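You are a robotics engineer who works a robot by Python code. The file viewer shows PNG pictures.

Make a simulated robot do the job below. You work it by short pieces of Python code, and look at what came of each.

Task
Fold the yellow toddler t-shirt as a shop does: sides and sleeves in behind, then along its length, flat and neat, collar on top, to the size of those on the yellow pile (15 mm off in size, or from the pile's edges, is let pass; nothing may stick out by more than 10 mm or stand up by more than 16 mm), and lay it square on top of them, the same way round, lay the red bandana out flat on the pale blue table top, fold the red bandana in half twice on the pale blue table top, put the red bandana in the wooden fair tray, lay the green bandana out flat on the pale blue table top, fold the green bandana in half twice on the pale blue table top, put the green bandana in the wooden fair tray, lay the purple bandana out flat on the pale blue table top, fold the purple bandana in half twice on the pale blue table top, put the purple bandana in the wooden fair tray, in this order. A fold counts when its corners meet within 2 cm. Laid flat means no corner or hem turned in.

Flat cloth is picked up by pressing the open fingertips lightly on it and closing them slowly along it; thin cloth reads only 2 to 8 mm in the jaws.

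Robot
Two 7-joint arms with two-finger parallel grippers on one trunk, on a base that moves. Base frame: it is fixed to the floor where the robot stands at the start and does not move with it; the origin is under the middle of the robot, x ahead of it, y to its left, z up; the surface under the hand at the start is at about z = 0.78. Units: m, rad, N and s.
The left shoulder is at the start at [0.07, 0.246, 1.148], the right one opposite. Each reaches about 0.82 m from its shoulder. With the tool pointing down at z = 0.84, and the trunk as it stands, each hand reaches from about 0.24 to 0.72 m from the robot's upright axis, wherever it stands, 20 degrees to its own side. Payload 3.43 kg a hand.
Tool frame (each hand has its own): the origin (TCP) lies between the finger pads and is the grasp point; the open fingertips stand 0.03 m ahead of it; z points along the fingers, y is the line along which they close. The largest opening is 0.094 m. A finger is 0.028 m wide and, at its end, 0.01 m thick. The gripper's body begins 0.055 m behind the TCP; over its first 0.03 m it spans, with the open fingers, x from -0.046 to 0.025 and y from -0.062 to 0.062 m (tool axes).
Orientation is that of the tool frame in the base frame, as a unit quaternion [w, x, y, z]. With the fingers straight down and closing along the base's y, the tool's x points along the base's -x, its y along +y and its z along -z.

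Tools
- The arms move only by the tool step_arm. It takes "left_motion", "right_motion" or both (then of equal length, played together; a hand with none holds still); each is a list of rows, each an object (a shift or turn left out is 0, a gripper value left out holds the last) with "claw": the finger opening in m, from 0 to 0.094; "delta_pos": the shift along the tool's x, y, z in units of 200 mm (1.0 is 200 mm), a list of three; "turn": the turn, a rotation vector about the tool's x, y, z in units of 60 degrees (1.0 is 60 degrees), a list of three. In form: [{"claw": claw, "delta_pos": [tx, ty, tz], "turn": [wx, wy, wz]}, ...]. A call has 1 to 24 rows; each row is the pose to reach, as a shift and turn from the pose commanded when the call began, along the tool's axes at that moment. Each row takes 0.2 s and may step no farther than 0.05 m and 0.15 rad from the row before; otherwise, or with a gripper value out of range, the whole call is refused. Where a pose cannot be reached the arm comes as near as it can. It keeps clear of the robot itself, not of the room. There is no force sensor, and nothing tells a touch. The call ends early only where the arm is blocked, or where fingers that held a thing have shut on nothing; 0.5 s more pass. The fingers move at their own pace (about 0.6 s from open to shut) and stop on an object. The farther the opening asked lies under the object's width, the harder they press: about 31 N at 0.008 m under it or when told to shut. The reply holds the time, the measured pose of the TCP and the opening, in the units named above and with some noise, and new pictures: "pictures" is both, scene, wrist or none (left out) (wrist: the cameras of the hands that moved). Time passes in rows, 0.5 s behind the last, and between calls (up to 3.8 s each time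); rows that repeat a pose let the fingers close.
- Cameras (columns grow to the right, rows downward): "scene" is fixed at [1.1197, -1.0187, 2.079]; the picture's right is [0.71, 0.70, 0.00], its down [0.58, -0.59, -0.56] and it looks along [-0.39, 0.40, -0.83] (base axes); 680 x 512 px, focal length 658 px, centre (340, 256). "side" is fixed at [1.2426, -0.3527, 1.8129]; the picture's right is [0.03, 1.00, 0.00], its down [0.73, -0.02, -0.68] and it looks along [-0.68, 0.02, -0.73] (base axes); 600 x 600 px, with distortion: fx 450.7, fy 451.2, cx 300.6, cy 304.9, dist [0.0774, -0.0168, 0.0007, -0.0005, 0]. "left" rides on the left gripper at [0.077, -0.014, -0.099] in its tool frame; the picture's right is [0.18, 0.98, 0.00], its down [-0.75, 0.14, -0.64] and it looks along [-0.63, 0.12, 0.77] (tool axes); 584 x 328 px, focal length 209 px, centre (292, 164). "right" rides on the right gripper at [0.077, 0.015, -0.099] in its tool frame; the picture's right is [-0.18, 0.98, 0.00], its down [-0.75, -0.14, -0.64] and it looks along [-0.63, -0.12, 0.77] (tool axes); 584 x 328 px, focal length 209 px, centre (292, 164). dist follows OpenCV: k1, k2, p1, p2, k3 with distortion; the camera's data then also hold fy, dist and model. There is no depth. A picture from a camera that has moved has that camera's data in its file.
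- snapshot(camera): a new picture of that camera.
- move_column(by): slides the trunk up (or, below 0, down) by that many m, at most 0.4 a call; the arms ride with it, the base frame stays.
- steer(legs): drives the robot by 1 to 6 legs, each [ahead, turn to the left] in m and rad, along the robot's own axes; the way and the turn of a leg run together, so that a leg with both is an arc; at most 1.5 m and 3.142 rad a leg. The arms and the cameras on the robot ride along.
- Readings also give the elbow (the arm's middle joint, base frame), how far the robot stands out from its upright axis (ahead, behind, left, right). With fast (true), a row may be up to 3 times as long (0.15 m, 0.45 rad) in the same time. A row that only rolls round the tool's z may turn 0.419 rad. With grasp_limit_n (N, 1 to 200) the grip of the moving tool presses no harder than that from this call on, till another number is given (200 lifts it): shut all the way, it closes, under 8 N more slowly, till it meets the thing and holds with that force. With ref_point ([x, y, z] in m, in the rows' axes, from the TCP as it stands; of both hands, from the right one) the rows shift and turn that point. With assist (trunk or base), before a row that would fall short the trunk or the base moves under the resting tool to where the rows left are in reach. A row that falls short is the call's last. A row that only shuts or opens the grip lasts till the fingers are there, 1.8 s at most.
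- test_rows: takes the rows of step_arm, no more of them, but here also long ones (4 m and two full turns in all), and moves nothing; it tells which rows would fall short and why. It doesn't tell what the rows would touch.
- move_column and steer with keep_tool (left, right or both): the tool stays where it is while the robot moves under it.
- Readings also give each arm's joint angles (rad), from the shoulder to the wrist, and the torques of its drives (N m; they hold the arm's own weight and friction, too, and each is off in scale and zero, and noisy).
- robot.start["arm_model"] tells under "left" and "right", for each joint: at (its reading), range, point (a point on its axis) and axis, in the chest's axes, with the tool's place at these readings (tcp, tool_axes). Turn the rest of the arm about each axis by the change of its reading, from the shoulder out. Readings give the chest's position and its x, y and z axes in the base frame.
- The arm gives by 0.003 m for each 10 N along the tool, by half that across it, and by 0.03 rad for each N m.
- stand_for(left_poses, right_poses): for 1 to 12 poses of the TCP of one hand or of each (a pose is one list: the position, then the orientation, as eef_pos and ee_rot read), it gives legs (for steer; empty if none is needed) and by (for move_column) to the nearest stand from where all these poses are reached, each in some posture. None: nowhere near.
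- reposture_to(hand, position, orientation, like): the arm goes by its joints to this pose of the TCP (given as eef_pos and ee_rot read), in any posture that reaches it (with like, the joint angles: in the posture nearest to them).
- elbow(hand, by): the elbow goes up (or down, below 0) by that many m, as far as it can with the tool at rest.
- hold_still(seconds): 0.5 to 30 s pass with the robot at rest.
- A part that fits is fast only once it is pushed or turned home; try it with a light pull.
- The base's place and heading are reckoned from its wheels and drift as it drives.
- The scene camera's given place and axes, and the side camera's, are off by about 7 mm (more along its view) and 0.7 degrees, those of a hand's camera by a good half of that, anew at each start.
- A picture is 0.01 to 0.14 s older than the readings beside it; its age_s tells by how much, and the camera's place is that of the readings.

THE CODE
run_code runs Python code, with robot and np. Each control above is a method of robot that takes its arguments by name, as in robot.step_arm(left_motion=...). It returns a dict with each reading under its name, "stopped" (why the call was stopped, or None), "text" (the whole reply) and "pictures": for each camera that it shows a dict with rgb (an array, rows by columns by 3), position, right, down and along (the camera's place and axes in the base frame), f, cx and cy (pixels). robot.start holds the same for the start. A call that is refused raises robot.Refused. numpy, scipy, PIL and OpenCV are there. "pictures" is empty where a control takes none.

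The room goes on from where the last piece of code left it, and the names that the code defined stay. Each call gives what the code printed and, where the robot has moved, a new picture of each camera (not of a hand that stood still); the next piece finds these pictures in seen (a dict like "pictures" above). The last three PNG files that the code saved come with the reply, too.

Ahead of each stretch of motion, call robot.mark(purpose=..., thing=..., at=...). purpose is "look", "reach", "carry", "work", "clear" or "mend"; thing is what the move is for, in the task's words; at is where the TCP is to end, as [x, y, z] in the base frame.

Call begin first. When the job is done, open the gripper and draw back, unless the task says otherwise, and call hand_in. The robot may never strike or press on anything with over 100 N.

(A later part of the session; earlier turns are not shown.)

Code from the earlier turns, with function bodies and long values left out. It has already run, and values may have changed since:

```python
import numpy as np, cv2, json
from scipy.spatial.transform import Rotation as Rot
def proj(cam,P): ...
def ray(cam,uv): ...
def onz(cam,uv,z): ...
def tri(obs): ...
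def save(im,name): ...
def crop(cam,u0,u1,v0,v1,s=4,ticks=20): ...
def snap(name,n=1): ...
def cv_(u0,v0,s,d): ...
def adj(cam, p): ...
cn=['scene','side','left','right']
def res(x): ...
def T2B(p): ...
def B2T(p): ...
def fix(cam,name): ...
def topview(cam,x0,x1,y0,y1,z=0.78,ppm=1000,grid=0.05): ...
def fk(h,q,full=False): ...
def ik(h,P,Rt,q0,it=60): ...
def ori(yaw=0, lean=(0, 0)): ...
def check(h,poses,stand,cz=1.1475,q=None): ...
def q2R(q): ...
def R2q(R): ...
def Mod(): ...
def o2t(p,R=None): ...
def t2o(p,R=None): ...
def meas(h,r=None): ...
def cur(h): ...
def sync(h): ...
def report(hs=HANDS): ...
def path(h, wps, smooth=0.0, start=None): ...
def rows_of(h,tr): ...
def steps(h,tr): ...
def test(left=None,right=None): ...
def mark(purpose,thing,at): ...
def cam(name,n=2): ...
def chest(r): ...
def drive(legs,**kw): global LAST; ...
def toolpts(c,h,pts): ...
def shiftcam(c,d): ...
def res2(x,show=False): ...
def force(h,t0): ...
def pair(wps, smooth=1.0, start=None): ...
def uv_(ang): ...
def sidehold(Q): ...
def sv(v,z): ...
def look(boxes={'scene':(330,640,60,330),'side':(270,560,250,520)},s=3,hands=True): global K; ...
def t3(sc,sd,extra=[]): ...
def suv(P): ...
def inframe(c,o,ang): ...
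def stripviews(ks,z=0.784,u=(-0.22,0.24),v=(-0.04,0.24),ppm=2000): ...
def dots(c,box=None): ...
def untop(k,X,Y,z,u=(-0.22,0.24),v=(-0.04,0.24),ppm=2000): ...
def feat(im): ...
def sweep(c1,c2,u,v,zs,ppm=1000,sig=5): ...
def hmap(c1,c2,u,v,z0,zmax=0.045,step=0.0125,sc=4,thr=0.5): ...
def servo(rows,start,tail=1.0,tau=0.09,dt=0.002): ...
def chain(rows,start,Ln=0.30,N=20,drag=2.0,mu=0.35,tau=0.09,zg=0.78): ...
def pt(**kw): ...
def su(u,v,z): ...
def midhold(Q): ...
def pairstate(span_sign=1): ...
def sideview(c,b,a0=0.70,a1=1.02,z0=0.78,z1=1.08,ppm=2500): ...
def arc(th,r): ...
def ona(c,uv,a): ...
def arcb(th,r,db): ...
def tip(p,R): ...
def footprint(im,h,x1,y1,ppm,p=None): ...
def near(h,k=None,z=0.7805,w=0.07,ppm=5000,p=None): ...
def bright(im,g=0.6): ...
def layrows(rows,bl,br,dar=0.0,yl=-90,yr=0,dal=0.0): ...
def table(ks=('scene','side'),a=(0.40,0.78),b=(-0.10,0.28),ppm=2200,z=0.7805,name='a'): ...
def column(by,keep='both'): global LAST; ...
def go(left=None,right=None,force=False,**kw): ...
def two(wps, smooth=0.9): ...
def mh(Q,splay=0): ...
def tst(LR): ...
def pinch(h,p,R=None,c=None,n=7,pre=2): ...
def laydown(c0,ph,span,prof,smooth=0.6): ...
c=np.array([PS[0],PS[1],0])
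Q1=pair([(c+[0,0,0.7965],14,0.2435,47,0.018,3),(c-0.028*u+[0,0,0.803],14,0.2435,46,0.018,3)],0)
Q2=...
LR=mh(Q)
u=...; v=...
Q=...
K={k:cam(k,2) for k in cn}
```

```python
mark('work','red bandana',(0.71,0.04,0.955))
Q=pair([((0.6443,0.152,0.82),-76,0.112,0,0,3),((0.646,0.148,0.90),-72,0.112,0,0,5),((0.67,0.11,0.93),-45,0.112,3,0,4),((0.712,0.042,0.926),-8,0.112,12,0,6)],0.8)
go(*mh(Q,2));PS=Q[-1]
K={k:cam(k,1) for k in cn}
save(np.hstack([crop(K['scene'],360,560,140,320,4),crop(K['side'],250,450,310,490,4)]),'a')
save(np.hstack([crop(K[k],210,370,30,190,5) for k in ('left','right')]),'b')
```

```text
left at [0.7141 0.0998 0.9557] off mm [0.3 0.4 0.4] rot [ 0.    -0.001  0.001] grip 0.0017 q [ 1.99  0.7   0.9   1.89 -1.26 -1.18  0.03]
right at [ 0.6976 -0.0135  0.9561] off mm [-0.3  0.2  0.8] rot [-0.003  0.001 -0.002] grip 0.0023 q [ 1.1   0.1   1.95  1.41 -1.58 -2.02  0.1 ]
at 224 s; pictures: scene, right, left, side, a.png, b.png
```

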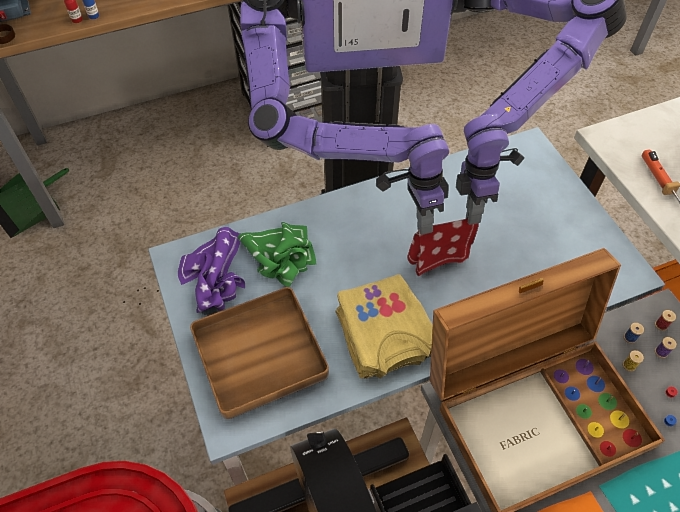

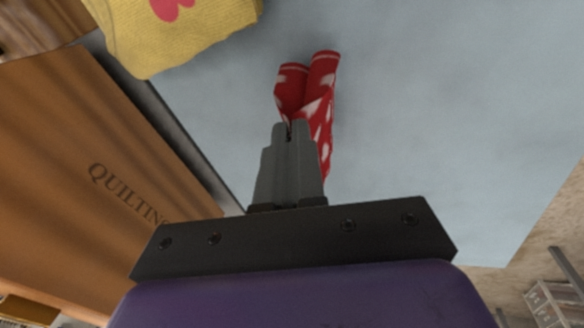

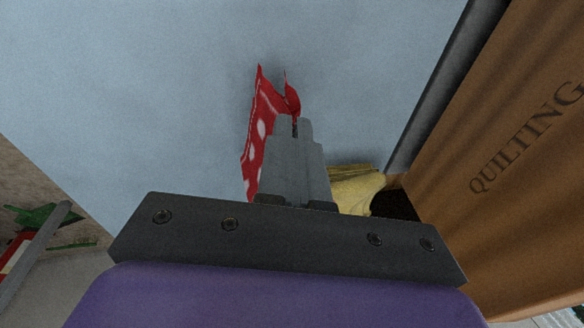

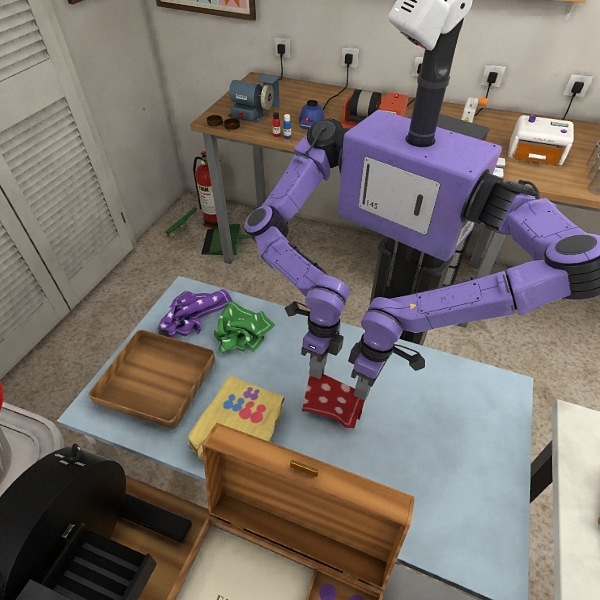

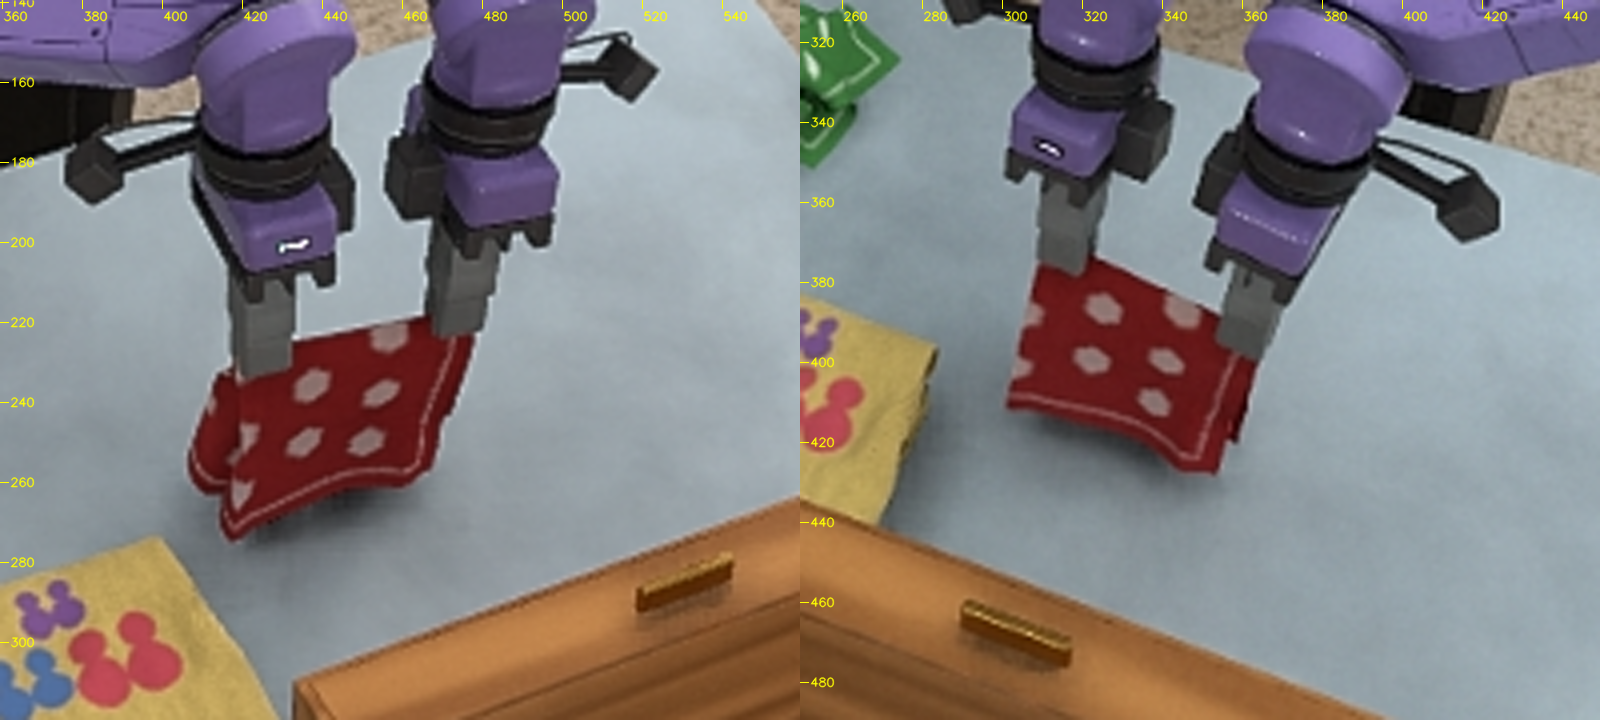

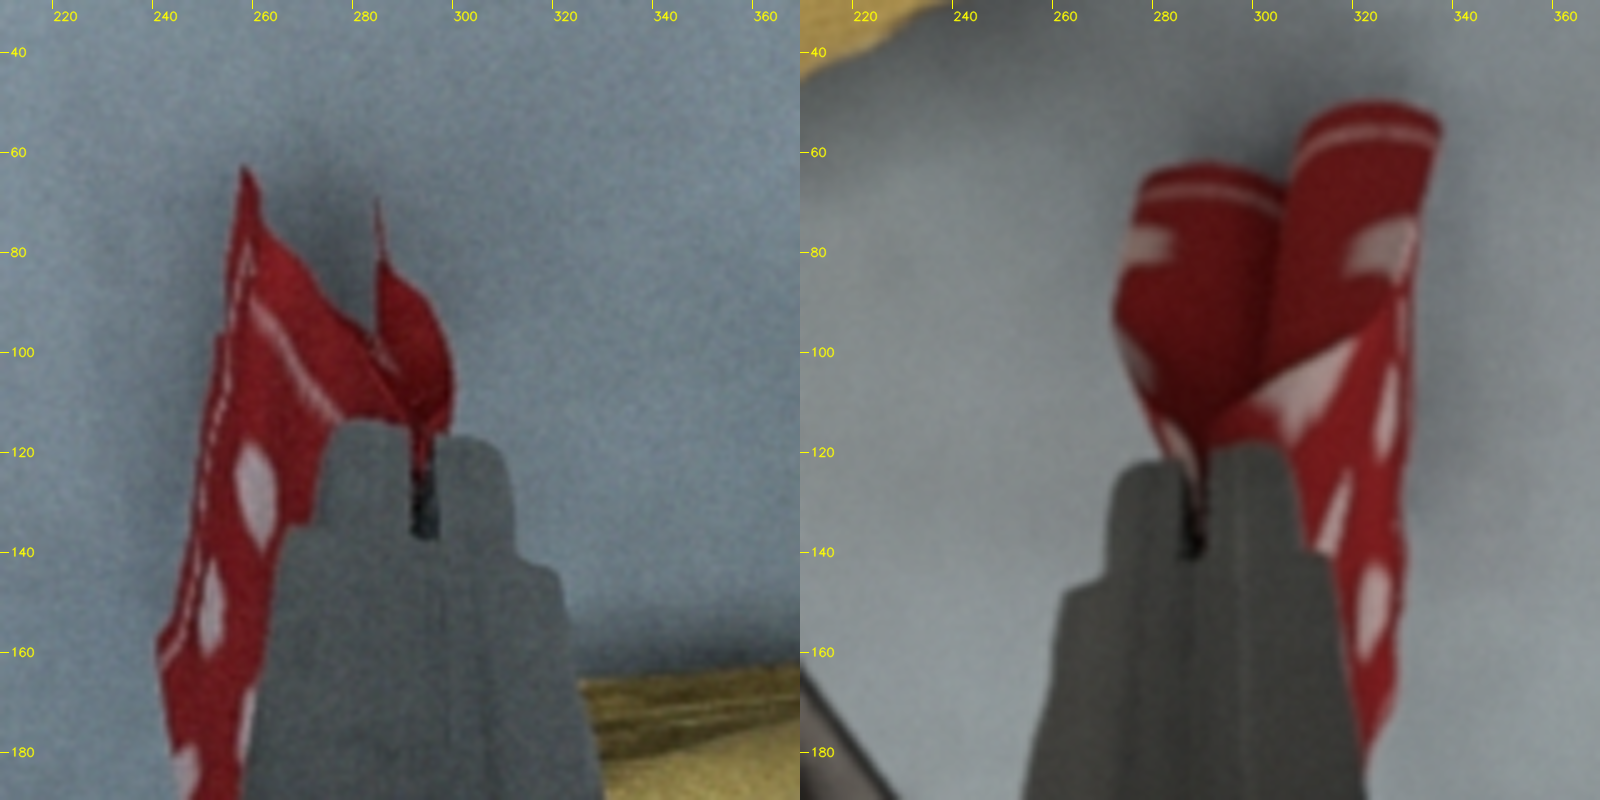

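```python
mark('work','red bandana',(0.545,0.065,0.815))
Q=laydown((0.712,0.042),-8,0.112,[(0.042,0.897,26,0,2),(0.098,0.853,38,0,3),(0.152,0.796,47,0,4)])
go(*mh(Q,2));PS=Q[-1]
K={k:cam(k,2) for k in cn}
table(('scene','side'),a=(0.52,0.74),b=(-0.06,0.18),ppm=3400)
save(np.hstack([crop(K['left'],250,410,40,200,5),crop(K['right'],180,340,40,200,5)]),'b')
```

```text
left at [0.5478 0.1228 0.8168] off mm [0.1 0.1 0.4] rot [-0.     0.    -0.003] grip 0.002 q [ 1.44  0.52  0.65  2.28 -2.47 -1.87  1.45]
right at [0.5311 0.01   0.8174] off mm [-0.7  0.3  1. ] rot [-0.001  0.003 -0.007] grip 0.0023 q [ 0.81  0.35  1.34  1.97 -2.68 -1.82  0.7 ]
at 227 s; pictures: scene, right, left, side, a.png, b.png
```

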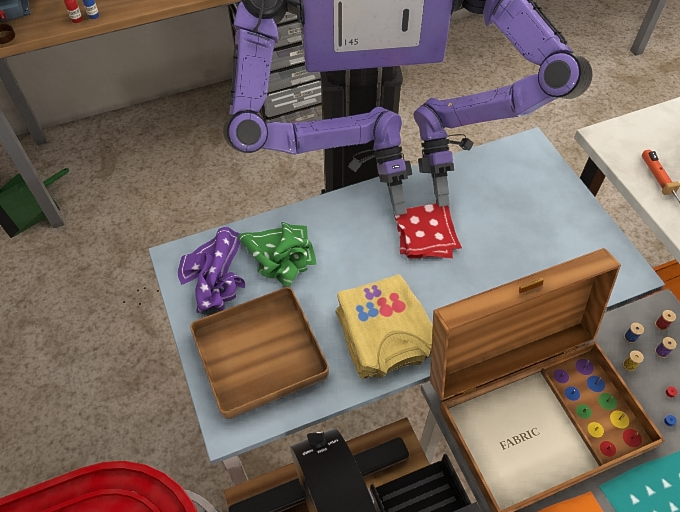

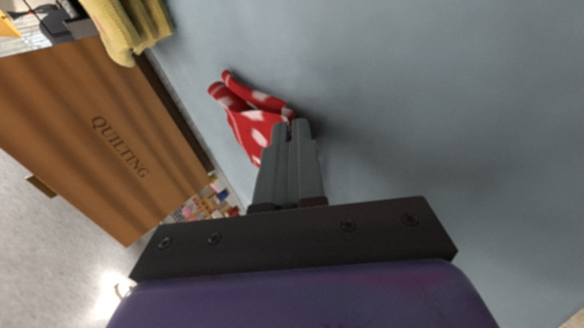

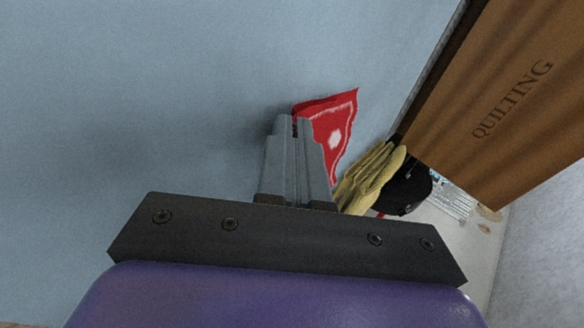

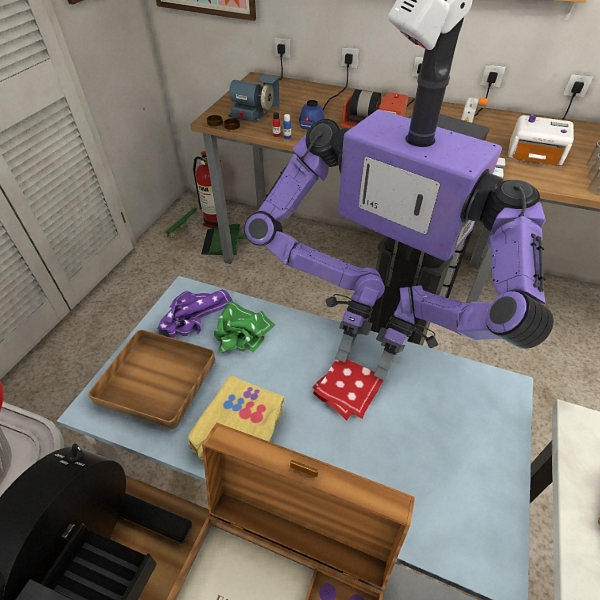

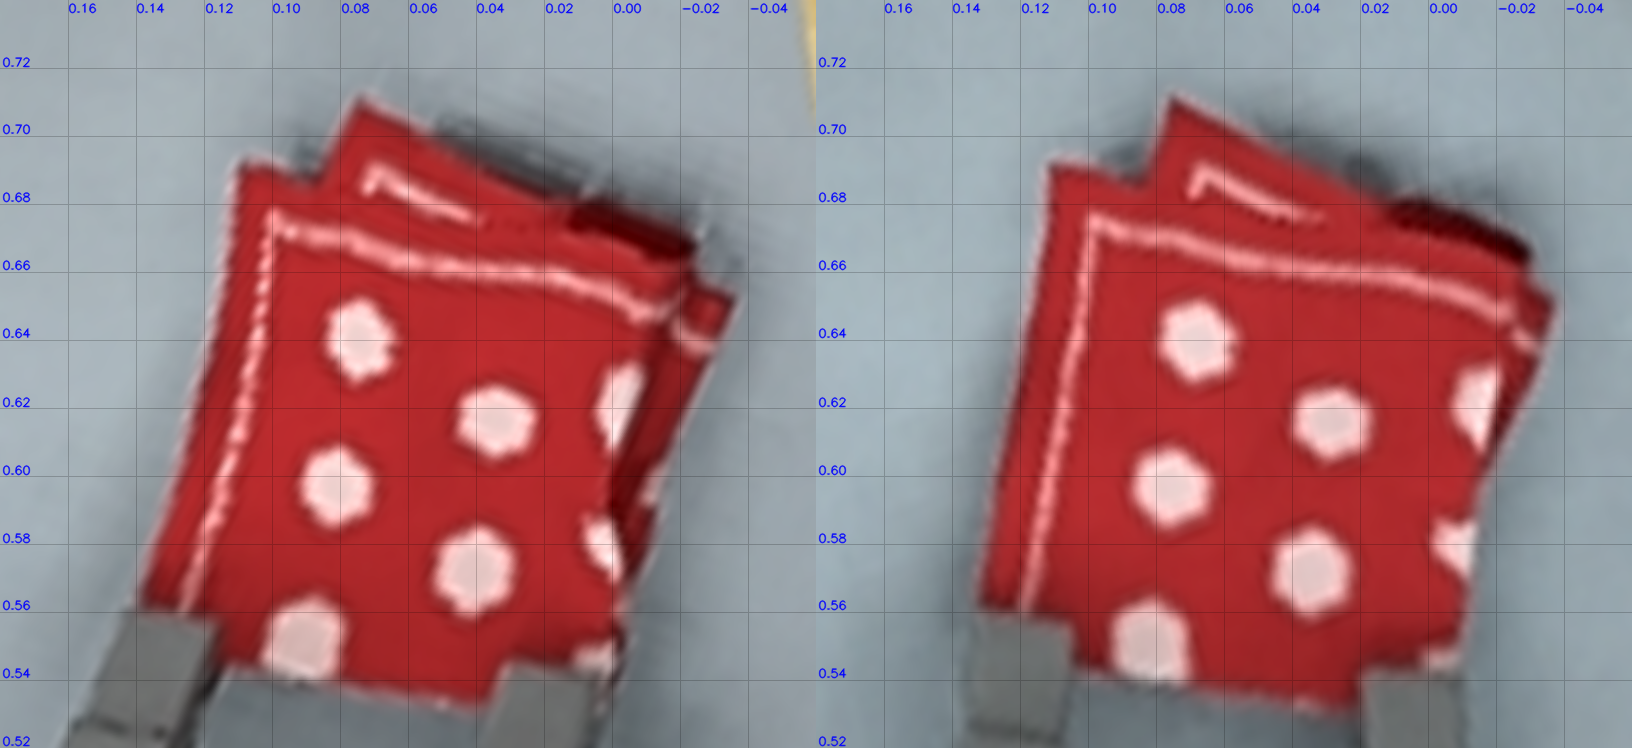

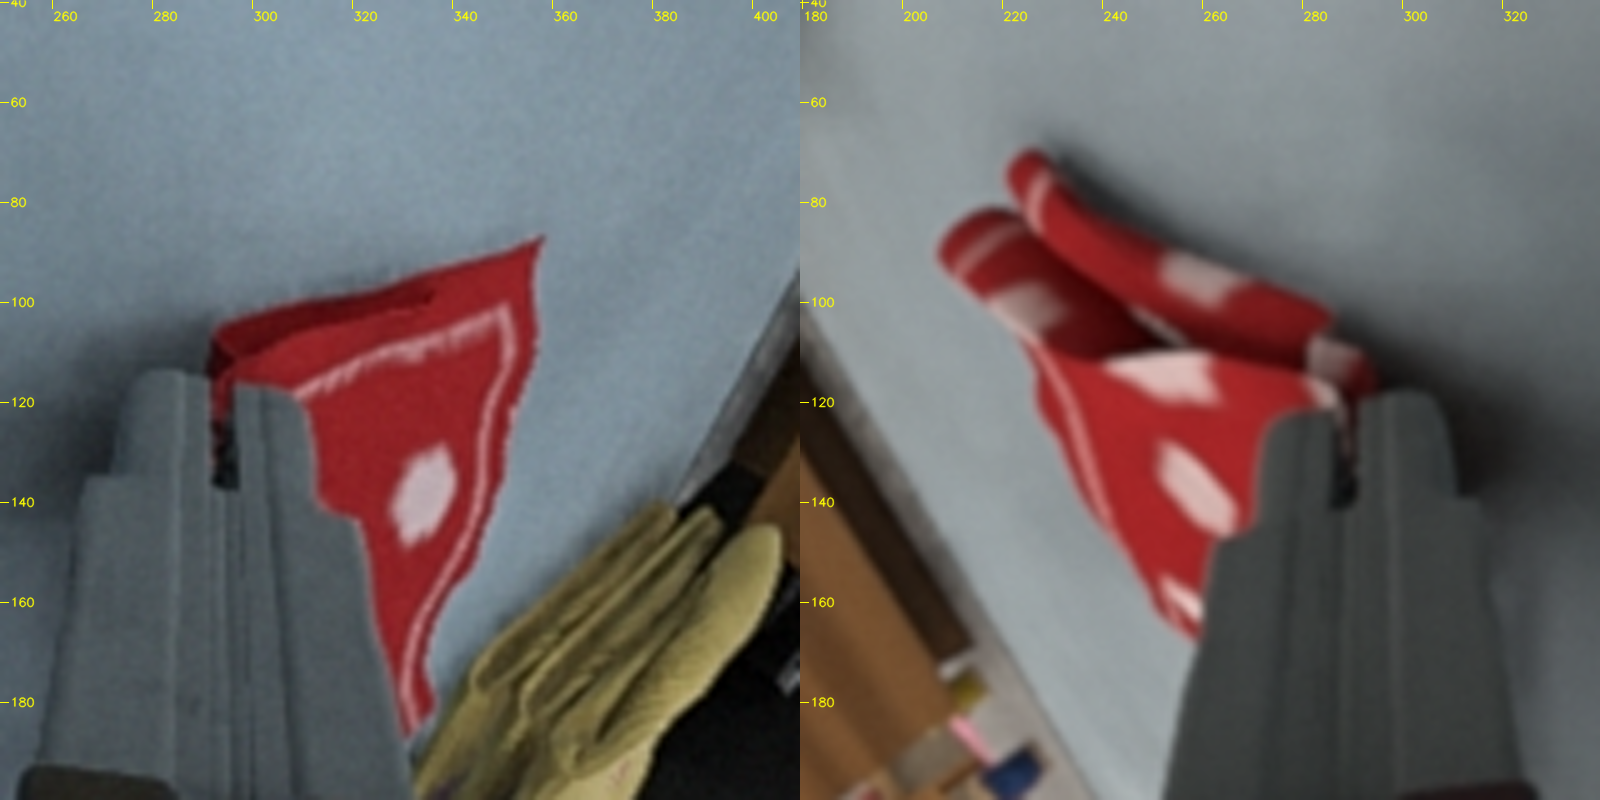

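```python
from scipy.spatial.transform import Slerp
def pframe(ph,tilt=0,roll=0):
    u,v=uv_(ph)
    return Rot.from_rotvec(-u*np.radians(roll))*Rot.from_rotvec(-v*np.radians(tilt))*Rot.from_euler('z',ph,degrees=True)
def fromframe(P,F,span=0.112,claw=0.0,sp=2):
    M=F.as_matrix();u=np.array([1.,0,0])
    Rl=M@Rot.from_rotvec(-u*np.radians(sp)).as_matrix()@ori(-90);Rr=M@Rot.from_rotvec(u*np.radians(sp)).as_matrix()@ori(90)
    P=np.array(P,float)
    return (tip(P+M[:,1]*span,Rl),Rl,claw),(tip(P,Rr),Rr,claw)
def fpath(keys):
    L=[];R=[]
    for (P0,F0,_),(P1,F1,n) in zip(keys[:-1],keys[1:]):
        sl=Slerp([0,1],Rot.concatenate([F0,F1]))
        for t in np.arange(1,n+1)/n:
            l,r=fromframe(np.array(P0)*(1-t)+np.array(P1)*t,sl(t));L.append(l);R.append(r)
    return L,R
F0=pframe(-8,47);P0=np.array(PS[:3])-0.056*uv_(-8)[1]
l,r=fromframe(P0,F0);print(l[0]-cur('left')[0],r[0]-cur('right')[0],np.abs(l[1]-cur('left')[1]).max())
for ph in (25,40,55):
  for Ph in [(0.66,0.06,0.976),(0.68,0.0,0.976),(0.64,0.0,0.976)]:
    Fh=pframe(ph,8,52);u,v=uv_(ph)
    Pe=np.array(Ph)-0.2*u;Pe[2]=0.796
    LR=fpath([(P0,F0,0),(Ph,Fh,10),(Pe,pframe(ph-50,47),10)])
    print(ph,Ph,np.round(Pe,3),np.round(LR[0][9][0],3),tst(LR)[:260])
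```

```text
[-2.22044605e-16 -1.38777878e-17  0.00000000e+00] [-1.11022302e-16  3.64291930e-17  0.00000000e+00] 3.3306690738754696e-16
25 (0.66, 0.06, 0.976) [ 0.479 -0.025  0.796] [0.617 0.143 0.905] left hand would fall short: row 5, 6, 7, 8, 9, 10, 11, 12, 13, 14, 15 (row 5: joint 5 at its end (1 is at the shoulder); short by 0.009 m and 0.087 rad; another posture of the arm reaches the last pose; with assist the robot looks for a place from which the ro
25 (0.68, 0.0, 0.976) [ 0.499 -0.085  0.796] [0.637 0.083 0.905] left hand would fall short: row 16, 17, 18, 19, 20 (row 16: joint 5 at its end (1 is at the shoulder); short by 0.005 m and 0.035 rad; the last pose is in reach with the trunk moved by -0.4 m; with assist the robot looks for a place from which the rows are in 
25 (0.64, 0.0, 0.976) [ 0.459 -0.085  0.796] [0.597 0.083 0.905] left hand would fall short: row 15, 16, 17, 18, 19, 20 (row 15: joint 3, 5 at its end (1 is at the shoulder); short by 0.006 m and 0.035 rad; the last pose is in reach with the trunk moved by -0.4 m; with assist the robot looks for a place from which the rows 
40 (0.66, 0.06, 0.976) [ 0.507 -0.069  0.796] [0.597 0.129 0.905] left hand would fall short: row 8, 9, 10, 11 (row 8: the arm would meet the other arm; short by 0.007 m and 0.07 rad; the last pose is in reach with the trunk moved by -0.4 m; with assist the robot looks for a place from which the rows are in reach)
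right hand
40 (0.68, 0.0, 0.976) [ 0.527 -0.129  0.796] [0.617 0.069 0.905] left hand would fall short: row 10 (row 10: joint 5, 7 at its end (1 is at the shoulder); short by 0.009 m and 0.07 rad; the last pose is in reach with the trunk moved by -0.15 m; with assist the robot looks for a place from which the rows are in reach)
right 
40 (0.64, 0.0, 0.976) [ 0.487 -0.129  0.796] [0.577 0.069 0.905] every row is in reach
55 (0.66, 0.06, 0.976) [ 0.545 -0.104  0.796] [0.581 0.11  0.905] every row is in reach
55 (0.68, 0.0, 0.976) [ 0.565 -0.164  0.796] [0.601 0.05  0.905] every row is in reach
55 (0.64, 0.0, 0.976) [ 0.525 -0.164  0.796] [0.561 0.05  0.905] every row is in reach
at 227 s; pictures: scene, side
```

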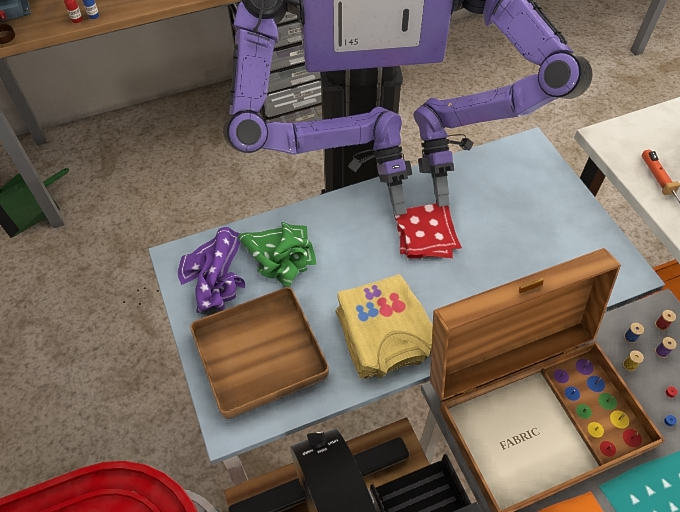

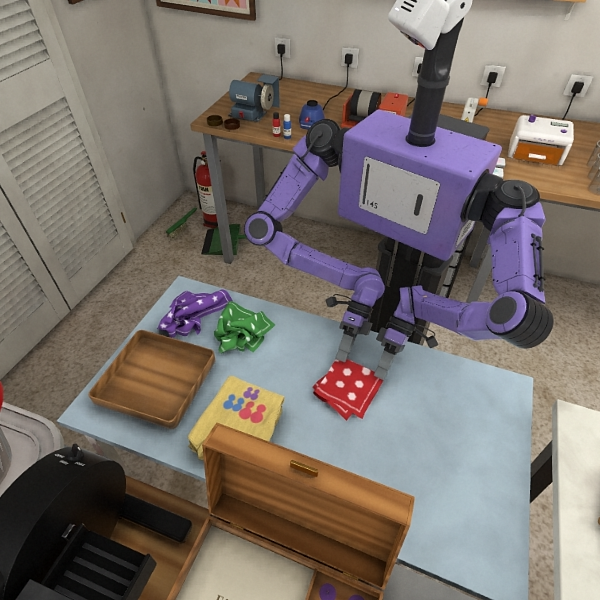

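```python
Ph=np.array([0.66,0.066,0.978]);Fh=pframe(55,6,54)
mark('mend','red bandana',Ph)
LR=fpath([(P0,F0,0),(Ph,Fh,11)]);print(tst(LR))
go(*LR)
K={k:cam(k,1) for k in cn}
save(np.hstack([crop(K['scene'],360,520,130,290,5),crop(K['side'],270,430,290,450,5)]),'a')
save(np.hstack([crop(K[k],200,380,10,170,5) for k in ('left','right')]),'b')
```

```text
every row is in reach
left at [0.5843 0.1158 0.9057] off mm [0.3 0.4 1.6] rot [-0.002 -0.007  0.001] grip 0.0017 q [ 1.74  0.78  0.55  2.48 -2.86 -1.58  2.53]
right at [0.6387 0.0769 0.9971] off mm [-0.2  0.   0.7] rot [-0.001  0.004 -0.005] grip 0.0026 q [ 1.25 -0.14  1.53  1.62 -1.82 -2.44 -0.31]
at 231 s; pictures: scene, right, left, side, a.png, b.png
```

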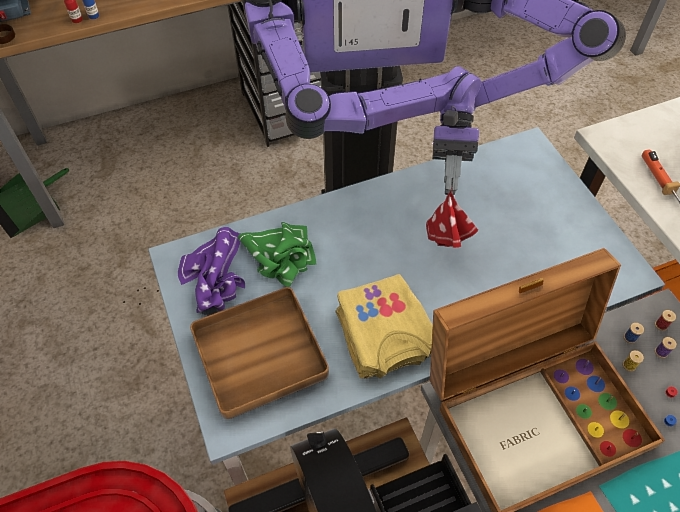

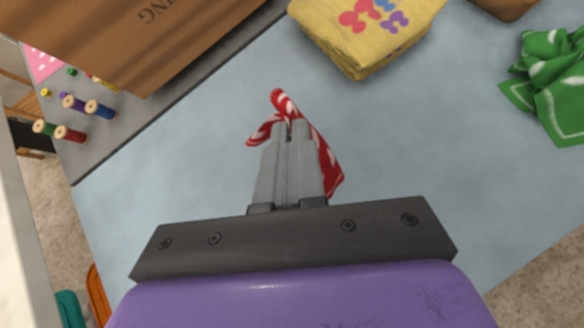

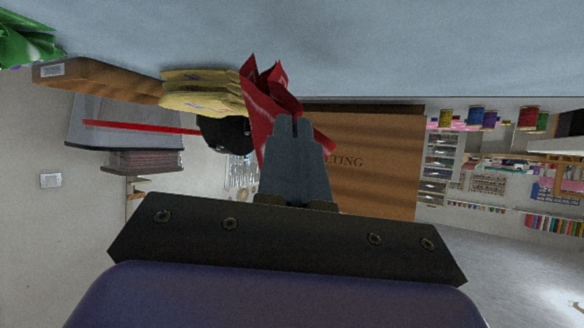

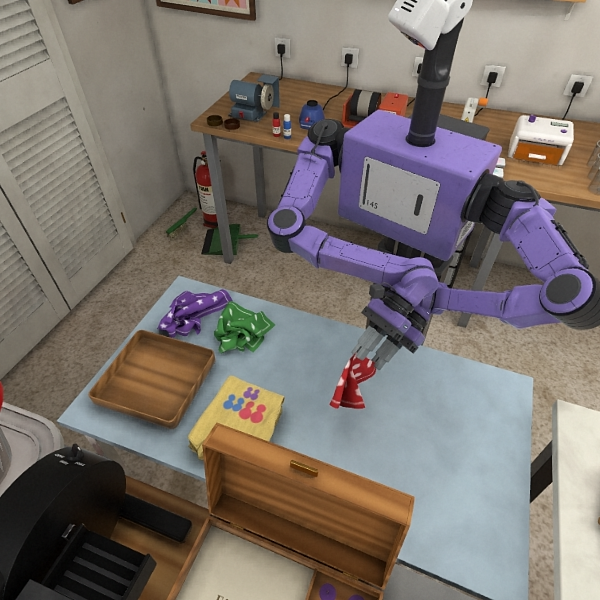

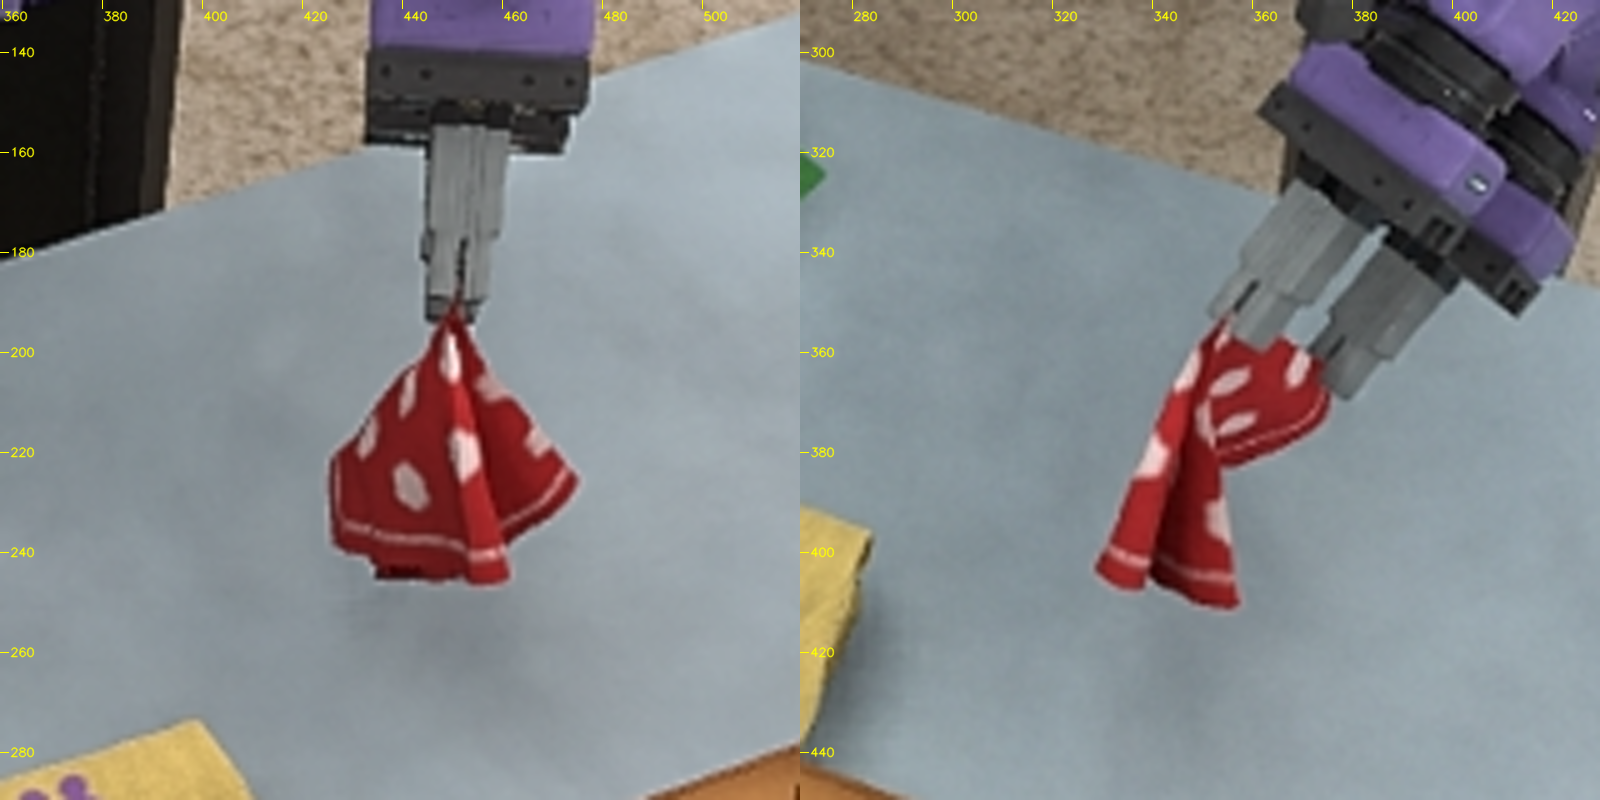

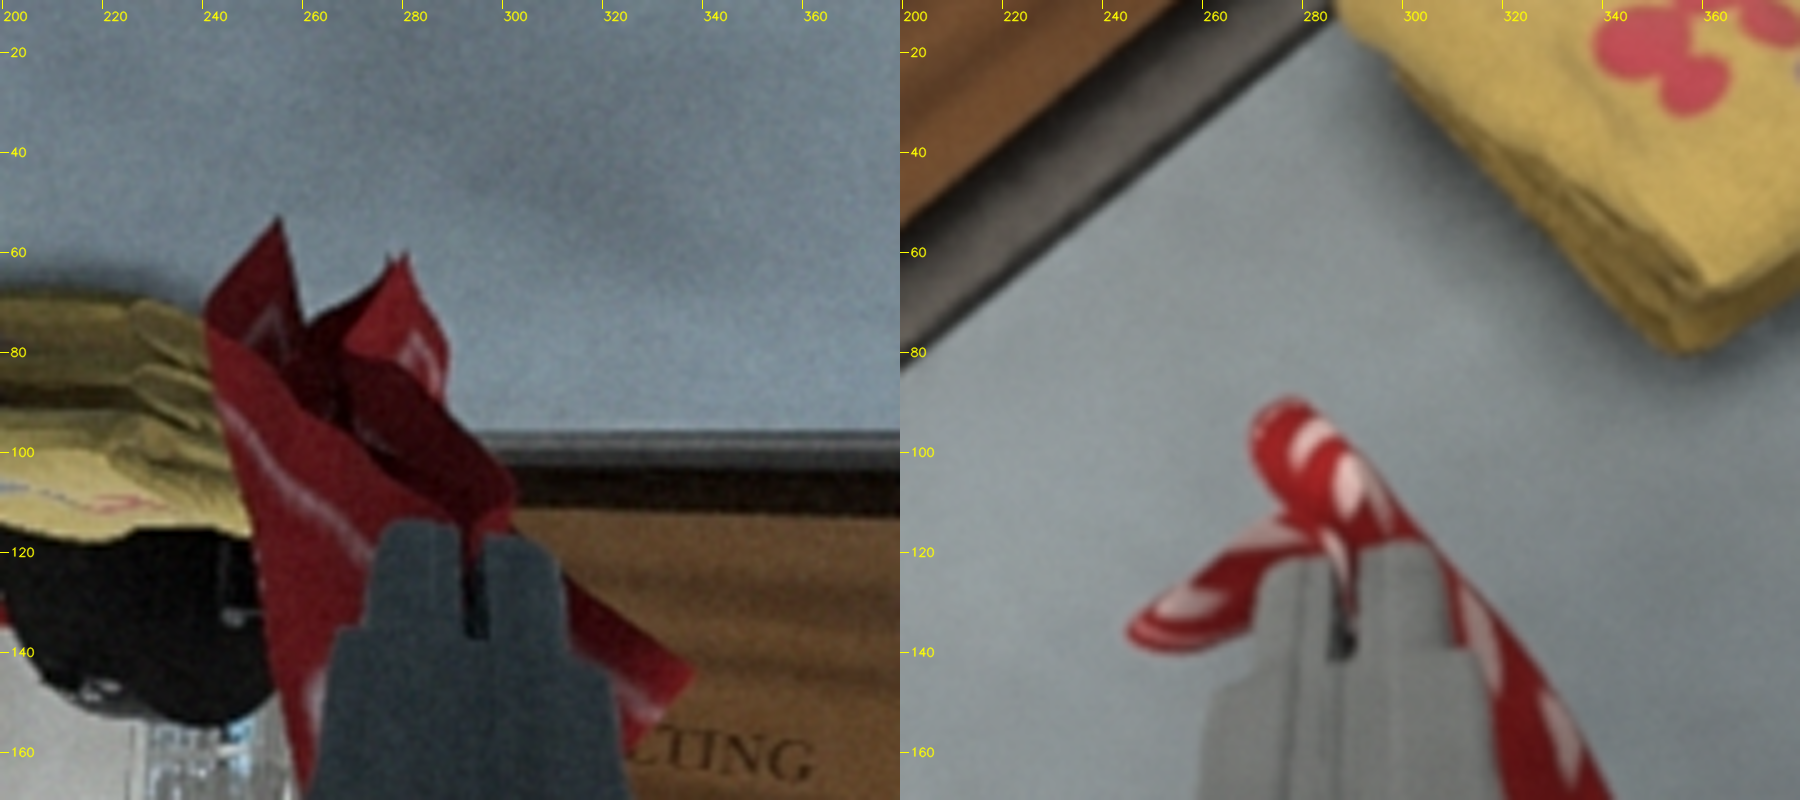

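```python
Pe=np.array([0.515,-0.07,0.797]);Fe=pframe(2,47)
LRall=fpath([(Ph,Fh,0),(Pe,Fe,12)]);print(tst(LRall))
go(LRall[0][:7],LRall[1][:7])
K={k:cam(k,1) for k in cn}
save(np.hstack([crop(K['scene'],340,500,130,290,5),crop(K['side'],250,410,290,450,5)]),'a')
save(np.hstack([crop(K['left'],220,400,10,170,5),crop(K['right'],180,360,10,170,5)]),'b')
```

```text
every row is in reach
left at [0.5273 0.0899 0.8449] off mm [0.4 0.6 0.6] rot [ 0.001 -0.004  0.001] grip 0.002 q [ 1.51  0.37  0.68  2.34 -2.31 -1.95  2.16]
right at [ 0.5538 -0.0086  0.8948] off mm [-0.9  1.   1. ] rot [0.001 0.001 0.003] grip 0.0023 q [ 1.05  0.37  1.38  2.12 -2.29 -2.    0.17]
at 233 s; pictures: scene, right, left, side, a.png, b.png
```

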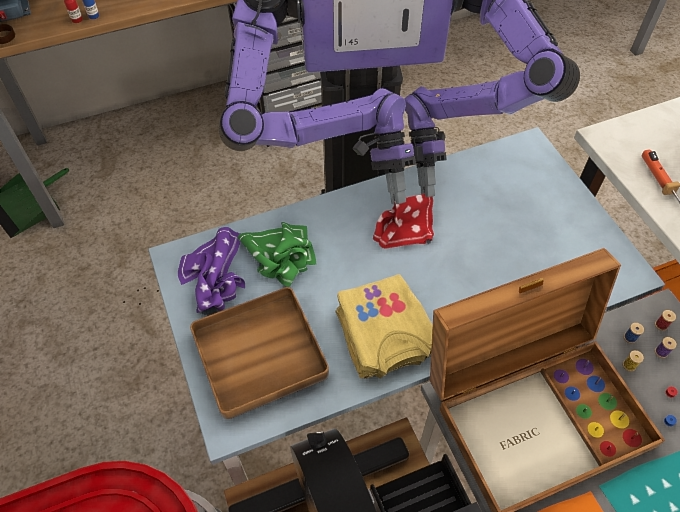

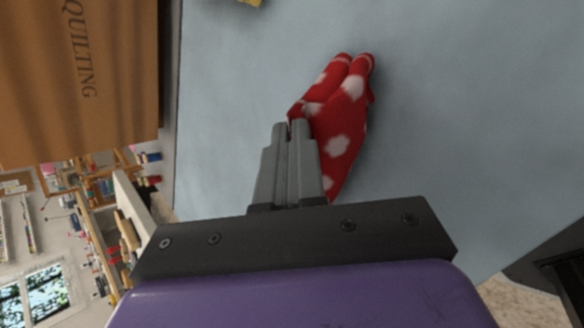

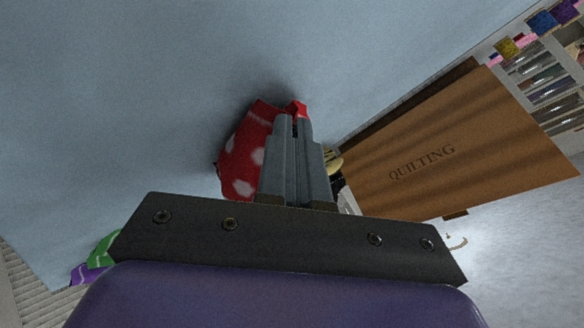

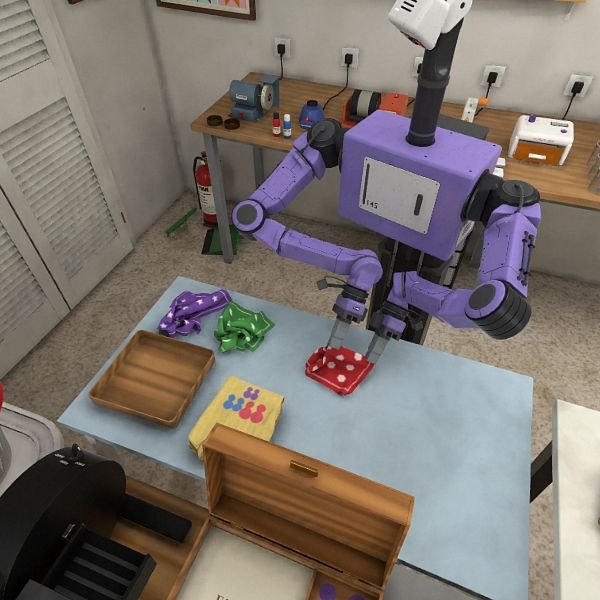

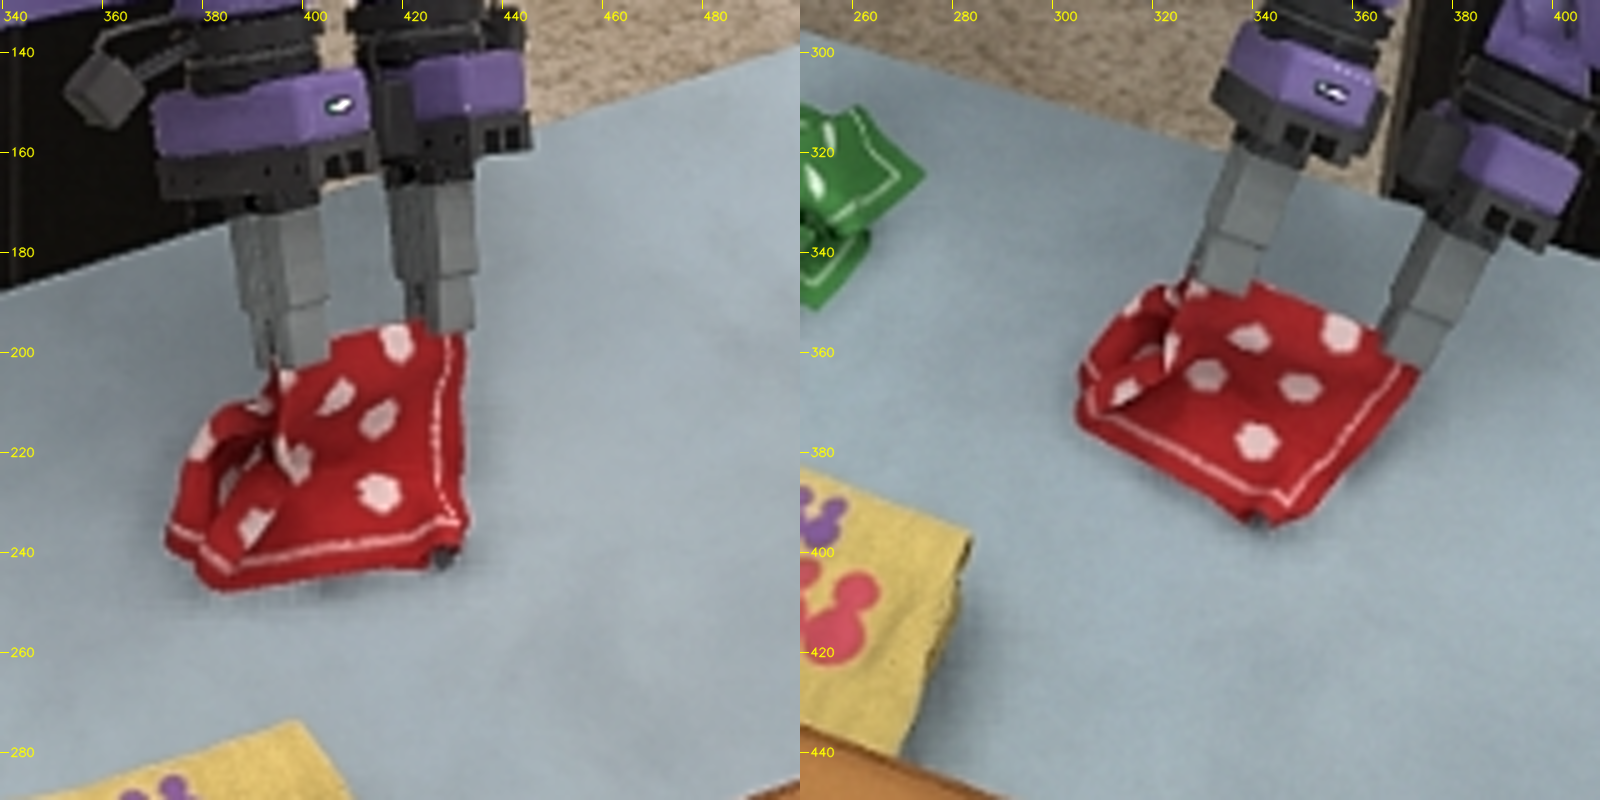

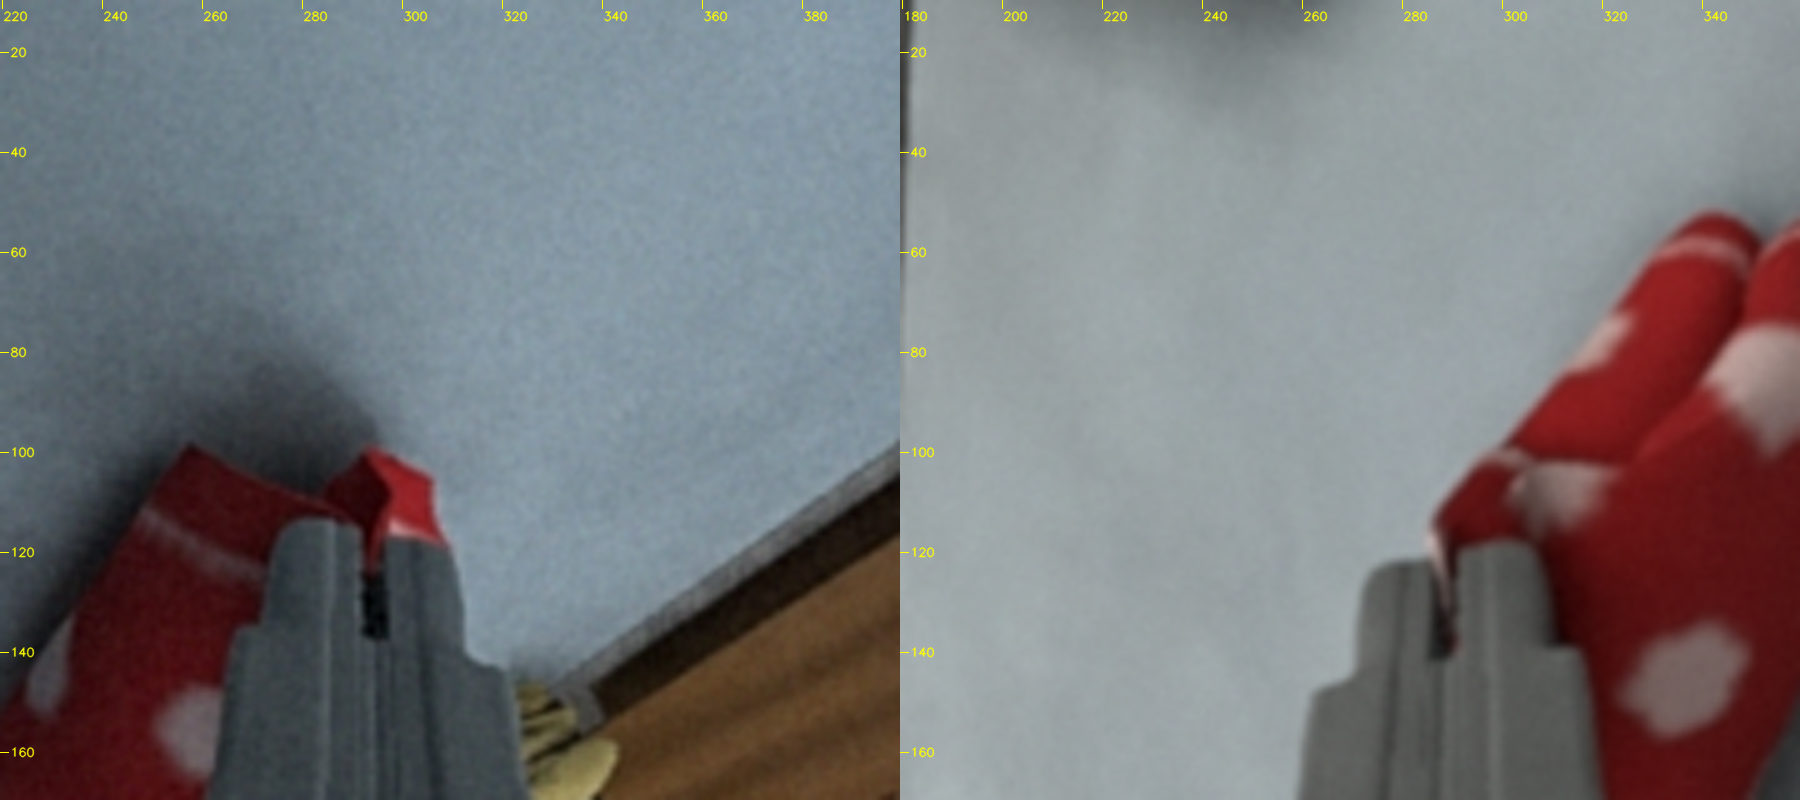

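```python
K={k:cam(k,4) for k in cn}
save(np.hstack([bright(crop(K['left'],190,330,80,220,6)),bright(crop(K['right'],270,410,40,220,5))[:840]]),'b')
table(('scene','side'),a=(0.48,0.70),b=(-0.10,0.14),ppm=3400)
print(onz(K['left'],(215,165),0.781),onz(K['right'],(373,101),0.781))
```

```text
[ 0.57133465 -0.05166243  0.781     ] [ 0.56168355 -0.04437369  0.781     ]
at 233 s; pictures: b.png, a.png
```

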